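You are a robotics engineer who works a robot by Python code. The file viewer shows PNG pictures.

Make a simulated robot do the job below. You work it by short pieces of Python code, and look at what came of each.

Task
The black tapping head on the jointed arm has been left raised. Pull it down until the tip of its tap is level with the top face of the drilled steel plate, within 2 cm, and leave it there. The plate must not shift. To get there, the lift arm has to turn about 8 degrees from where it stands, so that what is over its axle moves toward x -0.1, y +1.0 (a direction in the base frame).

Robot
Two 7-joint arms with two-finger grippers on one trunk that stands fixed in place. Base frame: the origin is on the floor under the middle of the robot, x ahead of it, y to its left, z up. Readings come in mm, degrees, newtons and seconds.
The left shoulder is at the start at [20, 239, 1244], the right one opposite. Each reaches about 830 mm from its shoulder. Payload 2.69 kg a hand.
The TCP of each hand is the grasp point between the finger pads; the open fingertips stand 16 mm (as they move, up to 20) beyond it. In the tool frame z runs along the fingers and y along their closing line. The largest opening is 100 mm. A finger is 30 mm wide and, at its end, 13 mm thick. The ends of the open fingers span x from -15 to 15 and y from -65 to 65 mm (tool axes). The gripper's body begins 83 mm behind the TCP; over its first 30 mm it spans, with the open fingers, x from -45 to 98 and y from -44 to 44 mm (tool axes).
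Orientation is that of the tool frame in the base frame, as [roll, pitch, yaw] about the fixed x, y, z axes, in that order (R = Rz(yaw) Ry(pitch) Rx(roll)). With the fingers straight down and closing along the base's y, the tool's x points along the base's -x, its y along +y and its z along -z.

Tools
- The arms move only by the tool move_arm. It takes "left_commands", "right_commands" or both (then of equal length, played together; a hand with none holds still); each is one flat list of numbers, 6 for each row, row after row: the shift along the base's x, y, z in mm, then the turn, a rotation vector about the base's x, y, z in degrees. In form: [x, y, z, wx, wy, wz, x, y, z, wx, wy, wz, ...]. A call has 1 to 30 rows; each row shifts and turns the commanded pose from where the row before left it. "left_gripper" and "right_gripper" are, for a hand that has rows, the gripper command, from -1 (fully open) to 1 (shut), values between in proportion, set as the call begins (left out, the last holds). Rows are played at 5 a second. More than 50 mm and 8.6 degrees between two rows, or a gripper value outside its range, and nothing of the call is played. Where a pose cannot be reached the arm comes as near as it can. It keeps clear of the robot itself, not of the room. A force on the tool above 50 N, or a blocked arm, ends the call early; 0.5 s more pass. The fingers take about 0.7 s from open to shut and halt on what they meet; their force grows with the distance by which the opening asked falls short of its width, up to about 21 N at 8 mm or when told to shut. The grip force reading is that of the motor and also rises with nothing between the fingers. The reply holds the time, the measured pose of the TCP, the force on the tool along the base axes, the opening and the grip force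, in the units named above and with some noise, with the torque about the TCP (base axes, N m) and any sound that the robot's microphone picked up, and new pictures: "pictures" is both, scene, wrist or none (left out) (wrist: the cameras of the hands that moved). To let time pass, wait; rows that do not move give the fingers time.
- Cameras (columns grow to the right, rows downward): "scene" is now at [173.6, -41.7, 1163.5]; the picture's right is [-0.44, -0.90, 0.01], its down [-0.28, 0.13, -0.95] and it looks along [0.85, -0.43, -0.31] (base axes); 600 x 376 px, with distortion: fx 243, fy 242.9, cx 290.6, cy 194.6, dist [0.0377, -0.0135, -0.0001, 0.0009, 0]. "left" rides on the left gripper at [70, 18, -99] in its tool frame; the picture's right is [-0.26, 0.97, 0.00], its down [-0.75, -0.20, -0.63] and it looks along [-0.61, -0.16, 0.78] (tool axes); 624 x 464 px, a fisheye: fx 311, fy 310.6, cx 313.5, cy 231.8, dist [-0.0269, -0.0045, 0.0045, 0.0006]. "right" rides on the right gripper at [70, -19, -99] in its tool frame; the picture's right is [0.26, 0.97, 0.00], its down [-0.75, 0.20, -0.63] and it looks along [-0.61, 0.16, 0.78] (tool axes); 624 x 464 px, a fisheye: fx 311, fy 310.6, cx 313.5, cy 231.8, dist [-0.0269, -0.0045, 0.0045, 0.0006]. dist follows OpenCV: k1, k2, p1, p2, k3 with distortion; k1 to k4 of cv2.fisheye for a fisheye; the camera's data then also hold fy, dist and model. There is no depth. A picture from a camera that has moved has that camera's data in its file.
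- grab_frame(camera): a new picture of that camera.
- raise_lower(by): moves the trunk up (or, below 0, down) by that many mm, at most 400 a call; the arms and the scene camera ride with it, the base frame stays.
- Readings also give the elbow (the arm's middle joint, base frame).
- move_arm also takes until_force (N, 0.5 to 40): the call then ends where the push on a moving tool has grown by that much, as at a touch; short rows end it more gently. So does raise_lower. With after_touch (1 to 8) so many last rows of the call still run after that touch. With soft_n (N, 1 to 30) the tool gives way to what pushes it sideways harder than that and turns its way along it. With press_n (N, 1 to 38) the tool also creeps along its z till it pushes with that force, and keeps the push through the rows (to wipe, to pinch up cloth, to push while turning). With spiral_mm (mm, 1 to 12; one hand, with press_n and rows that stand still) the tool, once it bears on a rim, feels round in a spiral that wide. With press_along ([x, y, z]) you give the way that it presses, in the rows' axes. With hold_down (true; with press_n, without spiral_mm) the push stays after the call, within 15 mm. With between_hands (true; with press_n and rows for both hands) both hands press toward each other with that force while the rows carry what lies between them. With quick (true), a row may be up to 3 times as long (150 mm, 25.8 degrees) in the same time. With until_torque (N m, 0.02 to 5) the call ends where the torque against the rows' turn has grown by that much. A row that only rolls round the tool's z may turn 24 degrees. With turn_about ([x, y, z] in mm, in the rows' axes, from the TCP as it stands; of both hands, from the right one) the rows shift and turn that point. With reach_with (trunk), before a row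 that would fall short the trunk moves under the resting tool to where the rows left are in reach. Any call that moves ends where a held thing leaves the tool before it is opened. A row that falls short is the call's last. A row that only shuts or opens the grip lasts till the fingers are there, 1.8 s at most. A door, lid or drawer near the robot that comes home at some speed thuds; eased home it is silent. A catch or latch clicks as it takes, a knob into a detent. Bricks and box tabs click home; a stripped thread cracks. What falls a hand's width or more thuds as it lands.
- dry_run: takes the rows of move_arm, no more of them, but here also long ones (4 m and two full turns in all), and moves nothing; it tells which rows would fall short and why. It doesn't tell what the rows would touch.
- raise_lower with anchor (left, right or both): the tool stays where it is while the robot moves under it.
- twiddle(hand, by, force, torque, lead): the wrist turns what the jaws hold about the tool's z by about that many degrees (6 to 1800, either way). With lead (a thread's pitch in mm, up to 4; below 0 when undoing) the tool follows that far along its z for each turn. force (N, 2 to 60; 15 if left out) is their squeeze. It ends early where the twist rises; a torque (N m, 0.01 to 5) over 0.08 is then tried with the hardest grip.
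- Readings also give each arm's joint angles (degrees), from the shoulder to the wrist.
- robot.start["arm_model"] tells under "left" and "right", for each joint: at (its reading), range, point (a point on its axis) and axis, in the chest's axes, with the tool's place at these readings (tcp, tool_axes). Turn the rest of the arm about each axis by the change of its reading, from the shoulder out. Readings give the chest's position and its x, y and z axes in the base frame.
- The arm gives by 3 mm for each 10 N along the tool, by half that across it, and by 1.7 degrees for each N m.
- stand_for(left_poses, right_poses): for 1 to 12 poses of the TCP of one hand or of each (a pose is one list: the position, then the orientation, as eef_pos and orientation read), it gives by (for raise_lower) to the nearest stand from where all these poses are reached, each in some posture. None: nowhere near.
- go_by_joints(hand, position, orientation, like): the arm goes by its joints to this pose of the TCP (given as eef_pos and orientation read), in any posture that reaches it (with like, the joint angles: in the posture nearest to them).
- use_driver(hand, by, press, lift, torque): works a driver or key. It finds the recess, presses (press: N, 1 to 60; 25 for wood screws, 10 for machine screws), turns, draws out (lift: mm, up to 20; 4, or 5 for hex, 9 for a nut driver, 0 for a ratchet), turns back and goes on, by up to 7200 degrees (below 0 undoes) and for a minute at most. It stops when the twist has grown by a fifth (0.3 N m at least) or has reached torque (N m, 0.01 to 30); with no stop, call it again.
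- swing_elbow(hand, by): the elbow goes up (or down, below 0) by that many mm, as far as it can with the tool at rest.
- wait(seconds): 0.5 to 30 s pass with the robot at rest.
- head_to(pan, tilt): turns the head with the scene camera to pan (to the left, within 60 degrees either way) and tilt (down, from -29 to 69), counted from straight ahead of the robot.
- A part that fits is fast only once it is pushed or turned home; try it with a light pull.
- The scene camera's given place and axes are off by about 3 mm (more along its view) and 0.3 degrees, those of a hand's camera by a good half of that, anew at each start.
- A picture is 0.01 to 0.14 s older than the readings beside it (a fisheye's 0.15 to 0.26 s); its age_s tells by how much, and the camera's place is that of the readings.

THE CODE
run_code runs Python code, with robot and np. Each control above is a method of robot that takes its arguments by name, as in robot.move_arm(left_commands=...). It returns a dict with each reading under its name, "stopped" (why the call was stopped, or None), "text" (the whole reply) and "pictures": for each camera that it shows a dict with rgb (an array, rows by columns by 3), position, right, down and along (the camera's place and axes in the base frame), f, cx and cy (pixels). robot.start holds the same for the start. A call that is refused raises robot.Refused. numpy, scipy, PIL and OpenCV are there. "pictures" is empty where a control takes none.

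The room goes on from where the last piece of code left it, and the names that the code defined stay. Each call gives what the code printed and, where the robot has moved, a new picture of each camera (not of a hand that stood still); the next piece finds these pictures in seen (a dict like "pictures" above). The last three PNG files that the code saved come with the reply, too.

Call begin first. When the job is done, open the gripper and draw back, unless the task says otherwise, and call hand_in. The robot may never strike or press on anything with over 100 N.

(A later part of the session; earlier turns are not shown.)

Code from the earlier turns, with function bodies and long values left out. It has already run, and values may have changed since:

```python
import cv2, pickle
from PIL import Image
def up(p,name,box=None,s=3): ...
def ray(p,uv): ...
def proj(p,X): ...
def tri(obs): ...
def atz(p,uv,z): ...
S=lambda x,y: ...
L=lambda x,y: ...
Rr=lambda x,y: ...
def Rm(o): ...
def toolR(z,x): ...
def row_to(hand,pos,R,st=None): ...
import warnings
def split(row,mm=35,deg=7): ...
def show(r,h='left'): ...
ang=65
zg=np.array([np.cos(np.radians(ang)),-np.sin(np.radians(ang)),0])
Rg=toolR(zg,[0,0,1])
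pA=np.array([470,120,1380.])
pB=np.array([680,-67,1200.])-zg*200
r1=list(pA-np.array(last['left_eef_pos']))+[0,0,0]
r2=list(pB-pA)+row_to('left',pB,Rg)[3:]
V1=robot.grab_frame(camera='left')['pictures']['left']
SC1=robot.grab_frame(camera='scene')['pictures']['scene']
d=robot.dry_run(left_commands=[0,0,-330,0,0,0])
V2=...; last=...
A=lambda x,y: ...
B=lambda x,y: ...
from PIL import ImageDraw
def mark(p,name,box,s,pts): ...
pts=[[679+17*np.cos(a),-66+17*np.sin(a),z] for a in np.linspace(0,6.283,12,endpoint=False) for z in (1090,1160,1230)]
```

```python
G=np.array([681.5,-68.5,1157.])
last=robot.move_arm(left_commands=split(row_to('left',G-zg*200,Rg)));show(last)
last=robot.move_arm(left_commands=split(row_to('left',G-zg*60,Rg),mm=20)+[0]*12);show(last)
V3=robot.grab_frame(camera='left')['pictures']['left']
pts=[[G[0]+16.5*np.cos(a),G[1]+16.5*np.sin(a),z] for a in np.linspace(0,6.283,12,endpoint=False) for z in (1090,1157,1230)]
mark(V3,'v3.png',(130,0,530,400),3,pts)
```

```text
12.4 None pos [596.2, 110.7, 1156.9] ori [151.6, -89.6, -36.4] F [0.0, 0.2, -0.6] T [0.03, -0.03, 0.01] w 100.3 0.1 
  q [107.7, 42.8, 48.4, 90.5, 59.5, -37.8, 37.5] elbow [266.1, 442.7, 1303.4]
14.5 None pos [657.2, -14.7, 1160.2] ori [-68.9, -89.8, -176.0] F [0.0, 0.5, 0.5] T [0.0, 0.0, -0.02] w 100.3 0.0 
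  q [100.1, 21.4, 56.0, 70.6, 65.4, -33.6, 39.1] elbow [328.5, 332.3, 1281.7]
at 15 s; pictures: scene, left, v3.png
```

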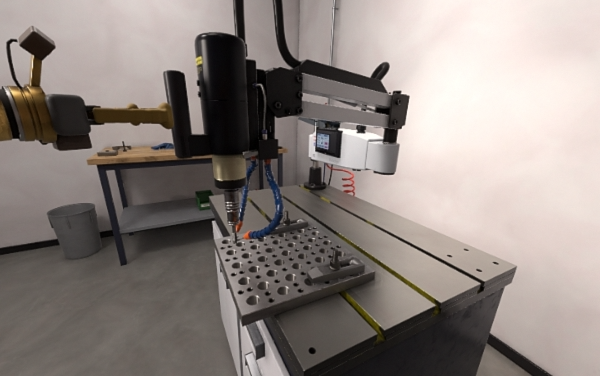

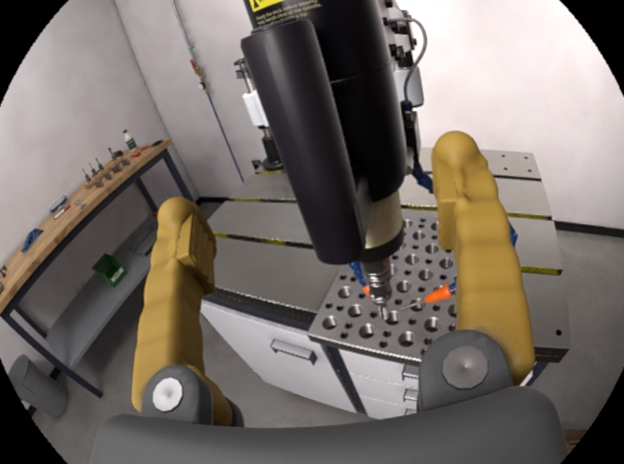

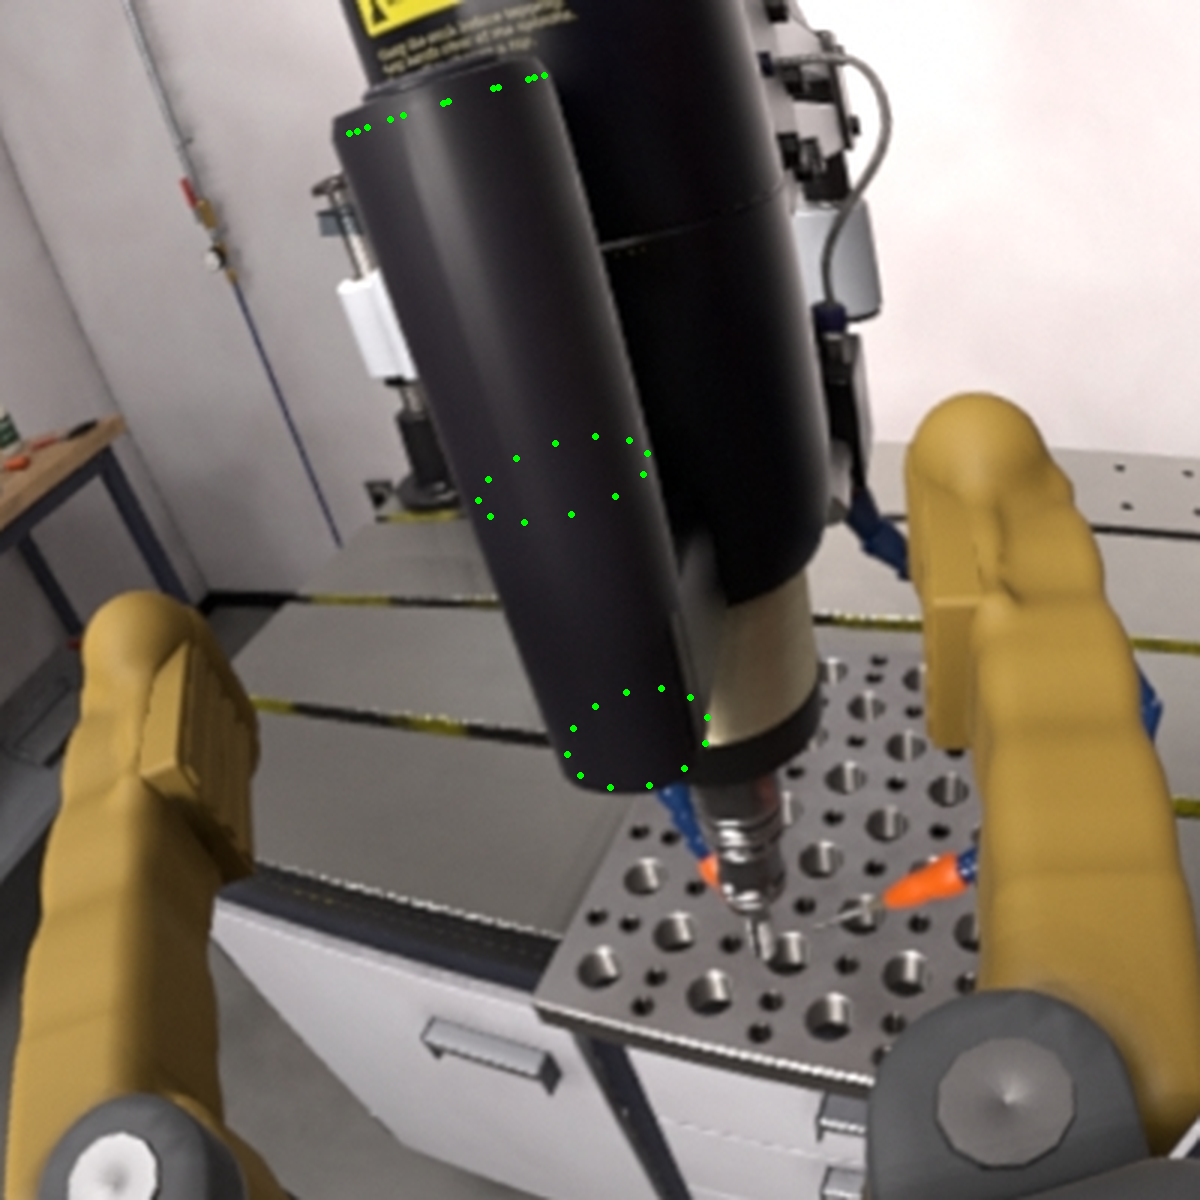

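```python
G=np.array([682.2,-68.5,1157.])
last=robot.move_arm(left_commands=split(row_to('left',G,Rg),mm=10),left_gripper=-0.5,until_force=5);show(last)
if not last['stopped']:
    last=robot.move_arm(left_commands=[0]*24,left_gripper=0.0);show(last)
    last=robot.move_arm(left_commands=[0]*30,left_gripper=1);show(last)
```

```text
17.4 None pos [684.1, -65.8, 1156.2] ori [-89.2, -89.7, -156.0] F [-0.1, 0.0, -0.3] T [-0.02, -0.01, 0.0] w 74.8 0.1 
  q [97.3, 10.3, 55.1, 56.2, 64.1, -35.1, 45.6] elbow [338.5, 272.2, 1269.0]
18.6 None pos [682.0, -67.6, 1154.9] ori [151.6, -89.7, -37.0] F [-0.9, 0.2, -1.1] T [0.0, 0.0, 0.01] w 50.0 0.1 
  q [97.4, 10.4, 55.0, 56.5, 64.2, -34.9, 45.8] elbow [340.5, 275.6, 1270.7]
20.8 None pos [682.9, -66.3, 1154.8] ori [-163.4, -89.8, -82.0] F [0.6, -2.2, 0.0] T [-0.01, 0.06, 0.03] w 29.2 20.8 
  q [97.5, 10.2, 54.9, 56.3, 64.0, -35.0, 46.0] elbow [343.6, 271.8, 1270.5]
at 21 s; pictures: scene, left
```

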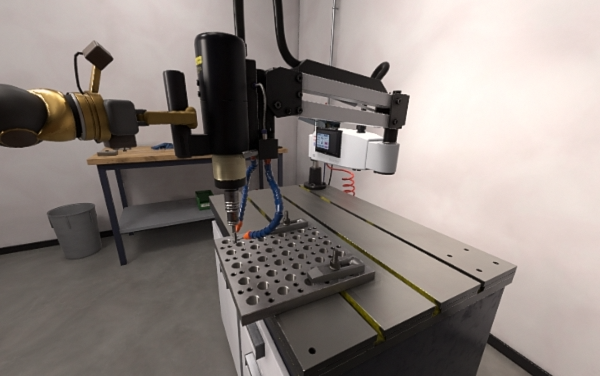

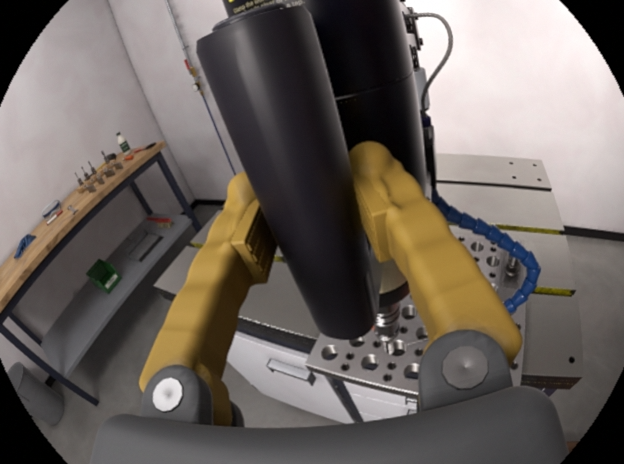

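```python
SC2=robot.grab_frame(camera='scene')['pictures']['scene']
def headshift(Pa,Pb):
    # follow the brass collar and the handle top in the scene picture
    out=[]
    for box,X in (((208,150,250,196),[698,-155,1060]),((158,62,190,84),[682,-68,1233]),((190,28,240,72),[698,-155,1290])):
        s=6
        a=cv2.resize(cv2.cvtColor(Pa['rgb'],cv2.COLOR_RGB2GRAY),None,fx=s,fy=s,interpolation=cv2.INTER_CUBIC)
        b=cv2.resize(cv2.cvtColor(Pb['rgb'],cv2.COLOR_RGB2GRAY),None,fx=s,fy=s,interpolation=cv2.INTER_CUBIC)
        t=a[box[1]*s:box[3]*s,box[0]*s:box[2]*s]
        w=b[(box[1]-8)*s:(box[3]+40)*s,(box[0]-15)*s:(box[2]+15)*s]
        m=cv2.matchTemplate(w,t,cv2.TM_CCOEFF_NORMED);_,sc,_,l=cv2.minMaxLoc(m)
        du=np.array([l[0]/s-15,l[1]/s-8]);o,d=ray(Pb,proj(Pa,X)[0]+du);Y=o+d*(X[0]-o[0])/d[0]
        out.append(((Y-X).round(1).tolist(),round(sc,2)))
    return out
last=robot.move_arm(left_commands=[0,0.1,-2.5,0,0,0]*6+[0]*12,until_force=25);show(last)
SC3=robot.grab_frame(camera='scene')['pictures']['scene'];print(headshift(SC2,SC3))
```

```text
22.6 None pos [681.2, -65.9, 1143.5] ori [-120.6, -89.9, -124.9] F [1.0, -2.2, 4.8] T [-0.06, 0.01, 0.06] w 29.2 20.6 
  q [95.9, 10.2, 55.1, 55.7, 64.0, -35.7, 44.9] elbow [341.9, 270.4, 1261.5]
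[([0.0, 1.1, -12.6], 0.89), ([0.0, 1.1, -11.9], 1.0), ([0.0, 0.6, -12.5], 1.0)]
at 23 s; pictures: scene, left
```

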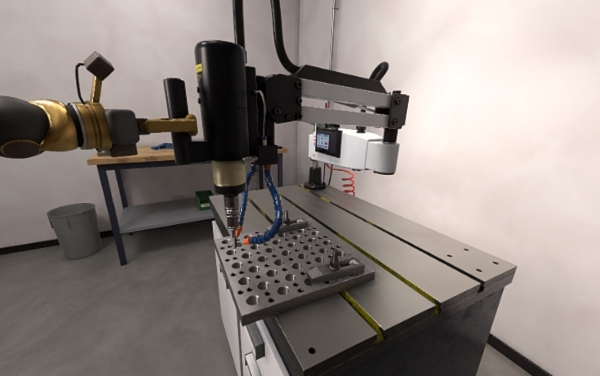

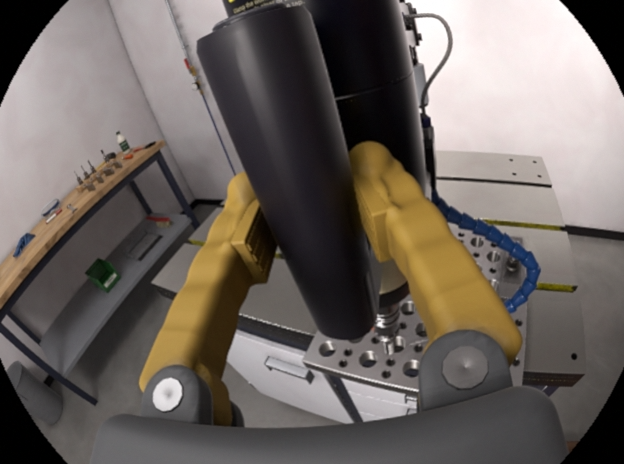

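```python
last=robot.move_arm(left_commands=[0,0.05,-2.0,0,0,0]*12+[0]*12,until_force=8);show(last)
SC4=robot.grab_frame(camera='scene')['pictures']['scene'];print(headshift(SC2,SC4))
up(SC4,'s.png',(195,190,315,290),9)
```

```text
25.6 None pos [680.9, -62.1, 1119.7] ori [-28.5, -89.9, 142.9] F [1.1, 0.3, 4.6] T [-0.12, -0.03, -0.11] w 29.2 20.1 
  q [92.8, 9.4, 55.0, 53.2, 63.6, -37.5, 43.8] elbow [339.4, 268.6, 1245.1]
[([0.0, 3.7, -36.6], 0.84), ([0.0, 3.2, -36.6], 0.99), ([0.0, 2.9, -38.8], 0.98)]
at 26 s; pictures: scene, left, s.png
```

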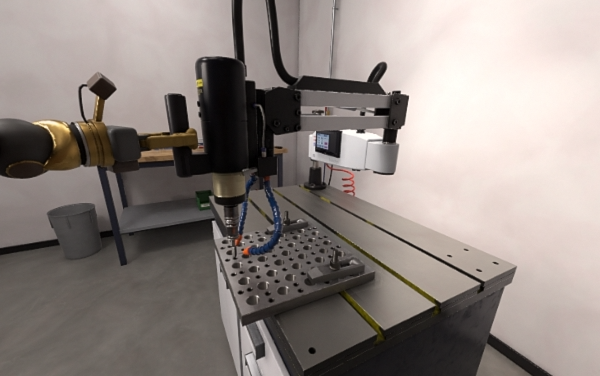

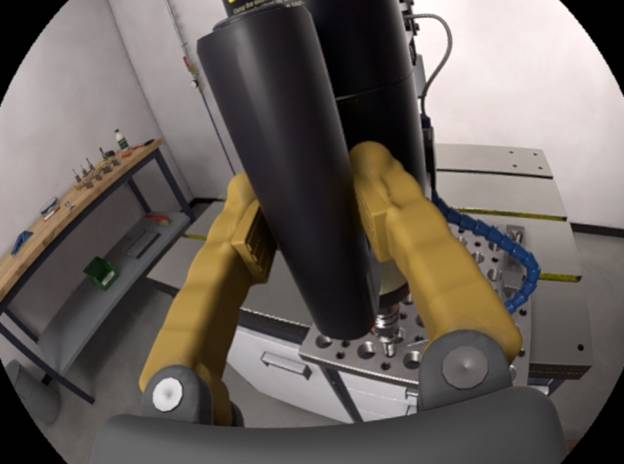

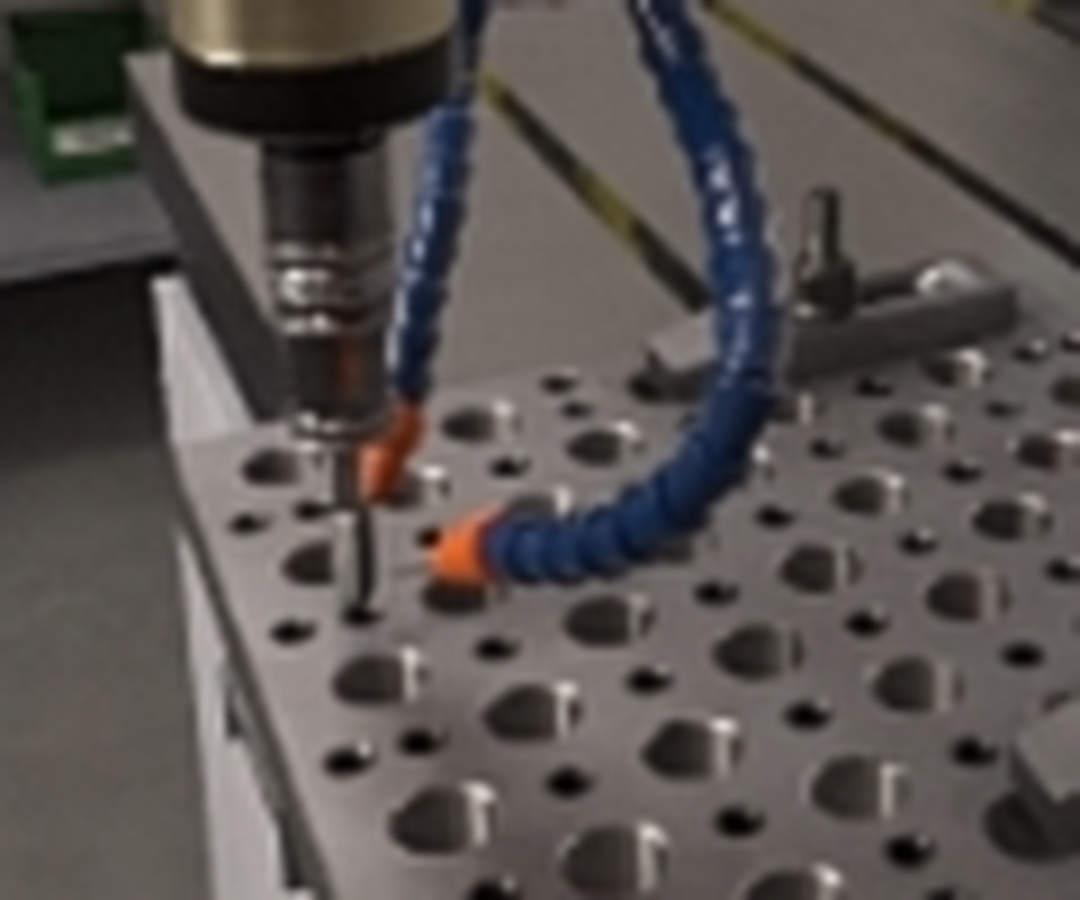

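```python
last=robot.move_arm(left_commands=[0]*30,left_gripper=-0.4);show(last)
last=robot.move_arm(left_commands=split(list(-zg*70)+[0,0,0],mm=10),until_force=6);show(last)
if not last['stopped']:
    last=robot.move_arm(left_commands=split(list(-zg*130)+[0,0,0]),left_gripper=-1);show(last)
    robot.wait(seconds=3)
SC5=robot.grab_frame(camera='scene')['pictures']['scene'];print(headshift(SC2,SC5))
V5=robot.grab_frame(camera='left')['pictures']['left']
u=proj(V5,[698,-152,832])[0];print(u);b5=(int(u[0])-50,int(u[1])-50,int(u[0])+50,int(u[1])+40);print(b5)
up(V5,'v5.png',b5,10)
```

```text
27.4 None pos [681.4, -62.0, 1119.8] ori [-101.7, -89.9, -143.7] F [0.9, 0.2, 0.1] T [-0.01, 0.02, -0.02] w 69.5 0.1 
  q [93.0, 9.6, 55.1, 53.6, 63.8, -37.0, 43.4] elbow [343.1, 266.6, 1245.2]
31.4 None pos [651.1, -0.6, 1117.4] ori [-110.1, -89.8, -135.1] F [0.3, -0.1, -0.1] T [0.0, 0.0, 0.0] w 69.5 0.1 
  q [95.4, 22.9, 55.9, 70.2, 64.2, -36.3, 36.0] elbow [325.6, 341.7, 1257.0]
32.7 None pos [596.5, 119.6, 1115.4] ori [-129.7, -89.8, -115.4] F [-0.5, 0.5, 0.0] T [0.01, 0.0, 0.02] w 99.6 0.0 
  q [101.6, 42.5, 49.3, 87.0, 57.9, -41.1, 35.1] elbow [272.4, 441.8, 1278.2]
[([0.0, 3.6, -36.7], 0.84), ([0.0, 3.3, -36.4], 1.0), ([0.0, 3.1, -38.6], 0.98)]
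[370.20022593 243.59887906]
(320, 193, 420, 283)
at 36 s; pictures: scene, left, v5.png
```

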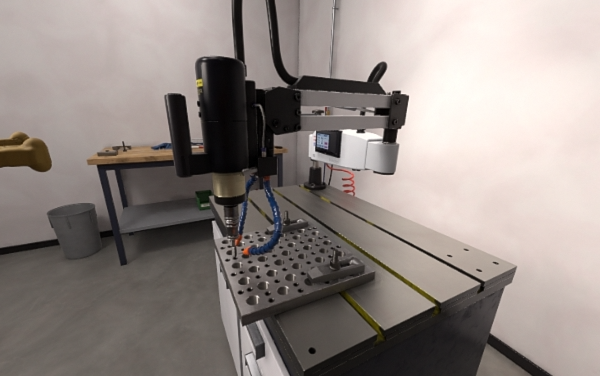

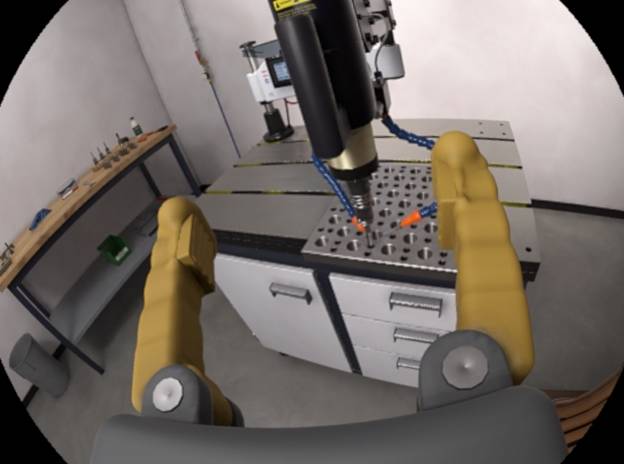

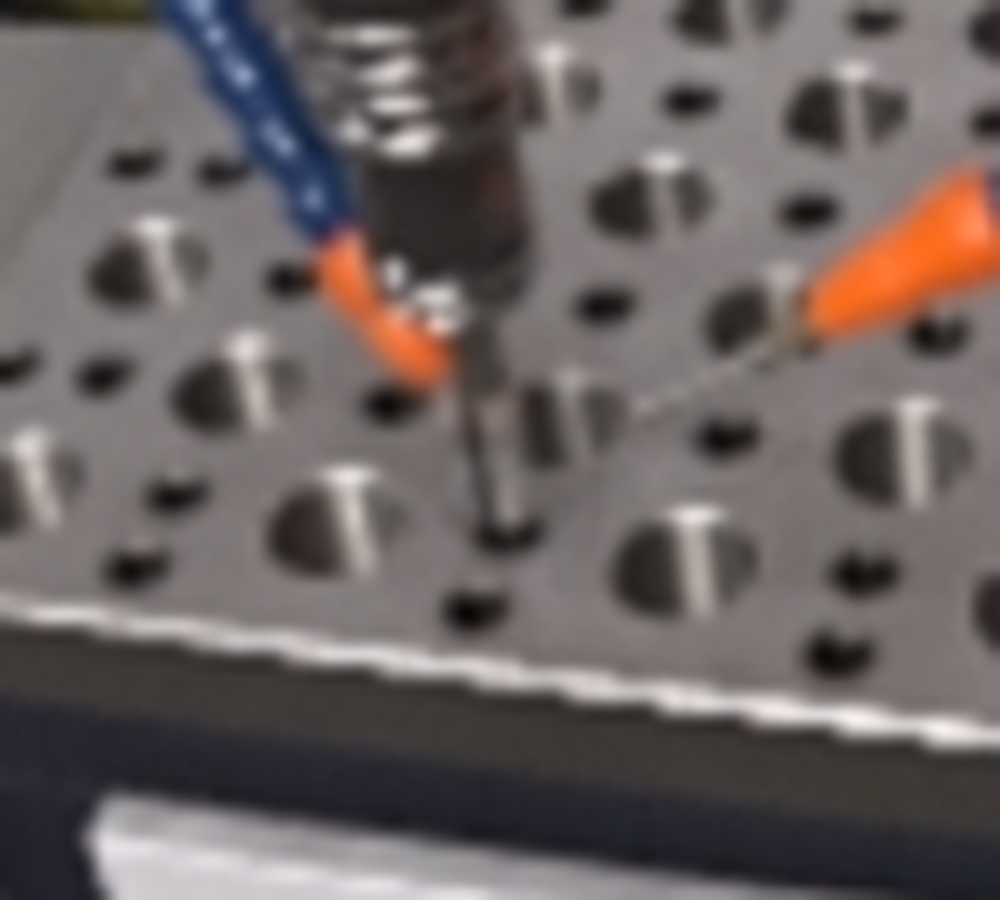

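```python
last=robot.move_arm(left_commands=split(row_to('left',[594,112.5,867.7],Rg)));show(last)
robot.wait(seconds=1)
V6=robot.grab_frame(camera='left')['pictures']['left']
up(V6,'v6.png',(250,0,500,200),5)
last=robot.move_arm(left_commands=split(row_to('left',[540,170,1150],Rg)));show(last)
robot.wait(seconds=10)
SC6=robot.grab_frame(camera='scene')['pictures']['scene'];print(headshift(SC2,SC6))
g=lambda p:cv2.cvtColor(p['rgb'],cv2.COLOR_RGB2GRAY)[265:325,228:378].astype(np.float32)
print('plate shift px',cv2.phaseCorrelate(g(SC1),g(SC6)))
print('tip',tri([(SC4,(195+356/9-.5,190+600/9-.5)),(V5,(320+500/10-.5,193+525/10-.5))]))
print('hole',tri([(SC4,(195+361/9-.5,190+613/9-.5)),(V5,(320+508/10-.5,193+536/10-.5))]))
```

```text
37.9 None pos [596.4, 112.0, 869.3] ori [25.2, -89.3, 89.7] F [0.3, 0.4, 0.0] T [0.02, -0.03, -0.01] w 99.6 0.0 
  q [63.5, 20.4, 51.4, 38.4, 58.0, -65.2, 32.9] elbow [288.6, 328.6, 1089.6]
41.4 None pos [537.7, 168.6, 1147.6] ori [-171.6, -89.3, -73.3] F [-0.1, -0.4, 0.0] T [0.0, -0.01, 0.0] w 99.6 0.1 
  q [111.8, 56.5, 44.3, 102.3, 51.8, -37.6, 37.3] elbow [205.7, 494.2, 1299.0]
[([0.0, 3.6, -36.8], 0.84), ([0.0, 3.3, -36.6], 1.0), ([0.0, 3.1, -38.5], 0.98)]
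plate shift px ((-0.047446802962682, 0.03206392440490902), 0.970949815803104)
tip (array([ 699. , -150. ,  833.6]), [2.3, 2.3])
hole (array([ 698.4, -151.1,  829.8]), [2.1, 2.1])
at 51 s; pictures: scene, left, v6.png
```

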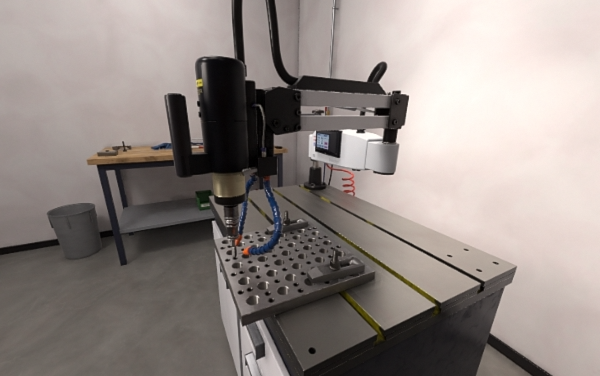

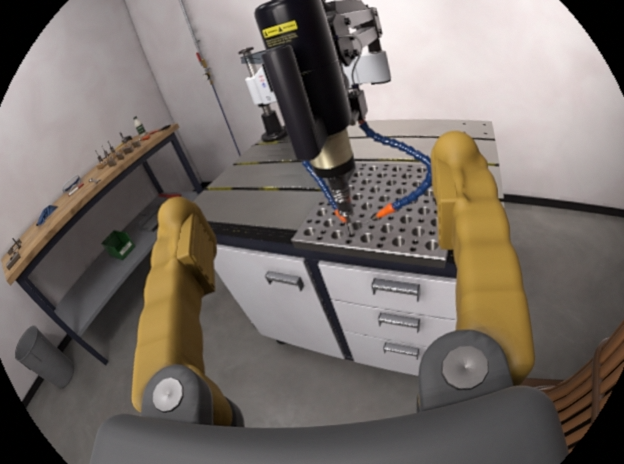

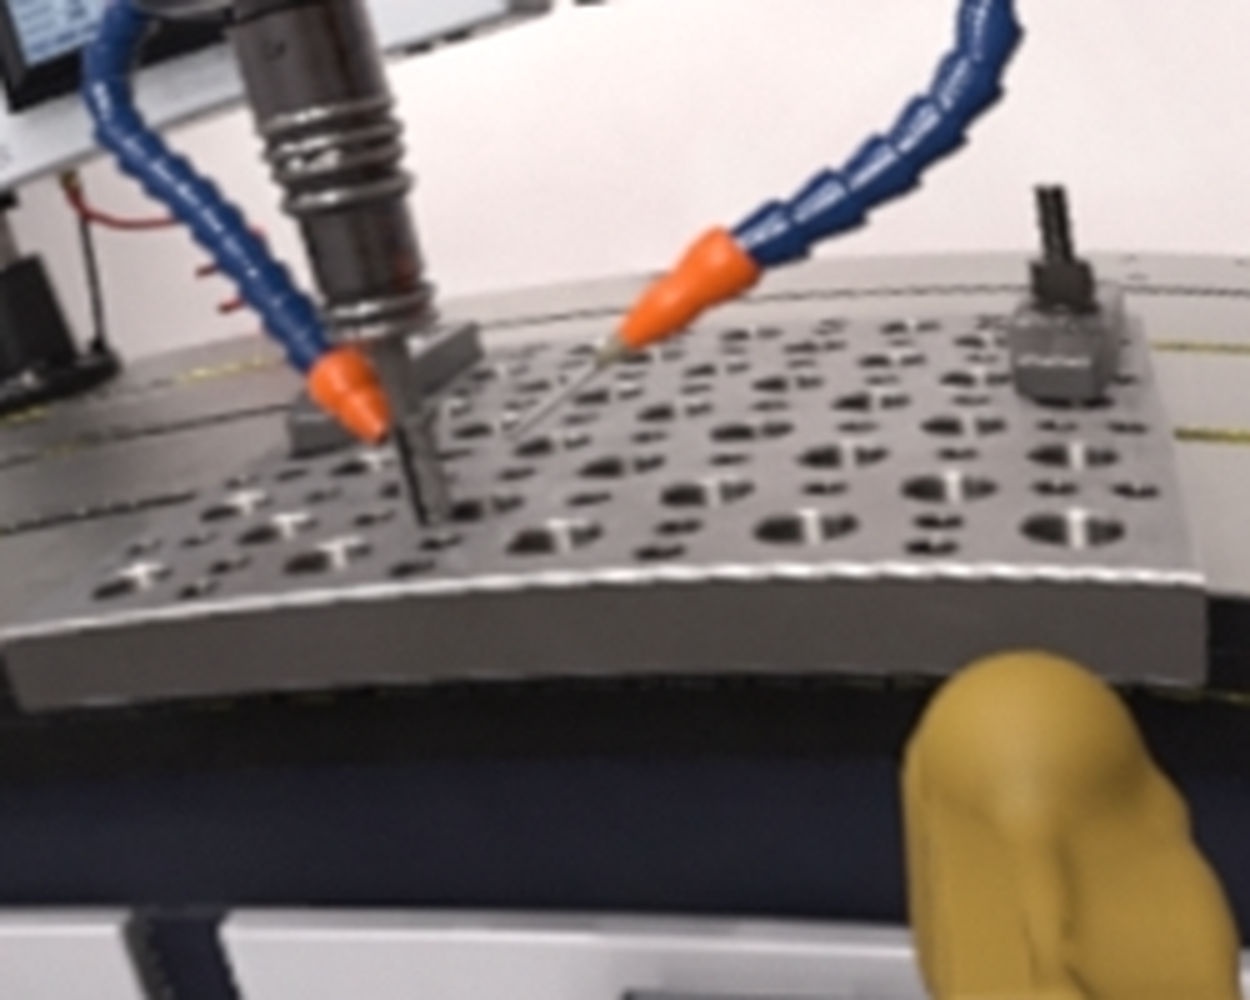

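Request:
hand_in()

```text
Handed in.
```

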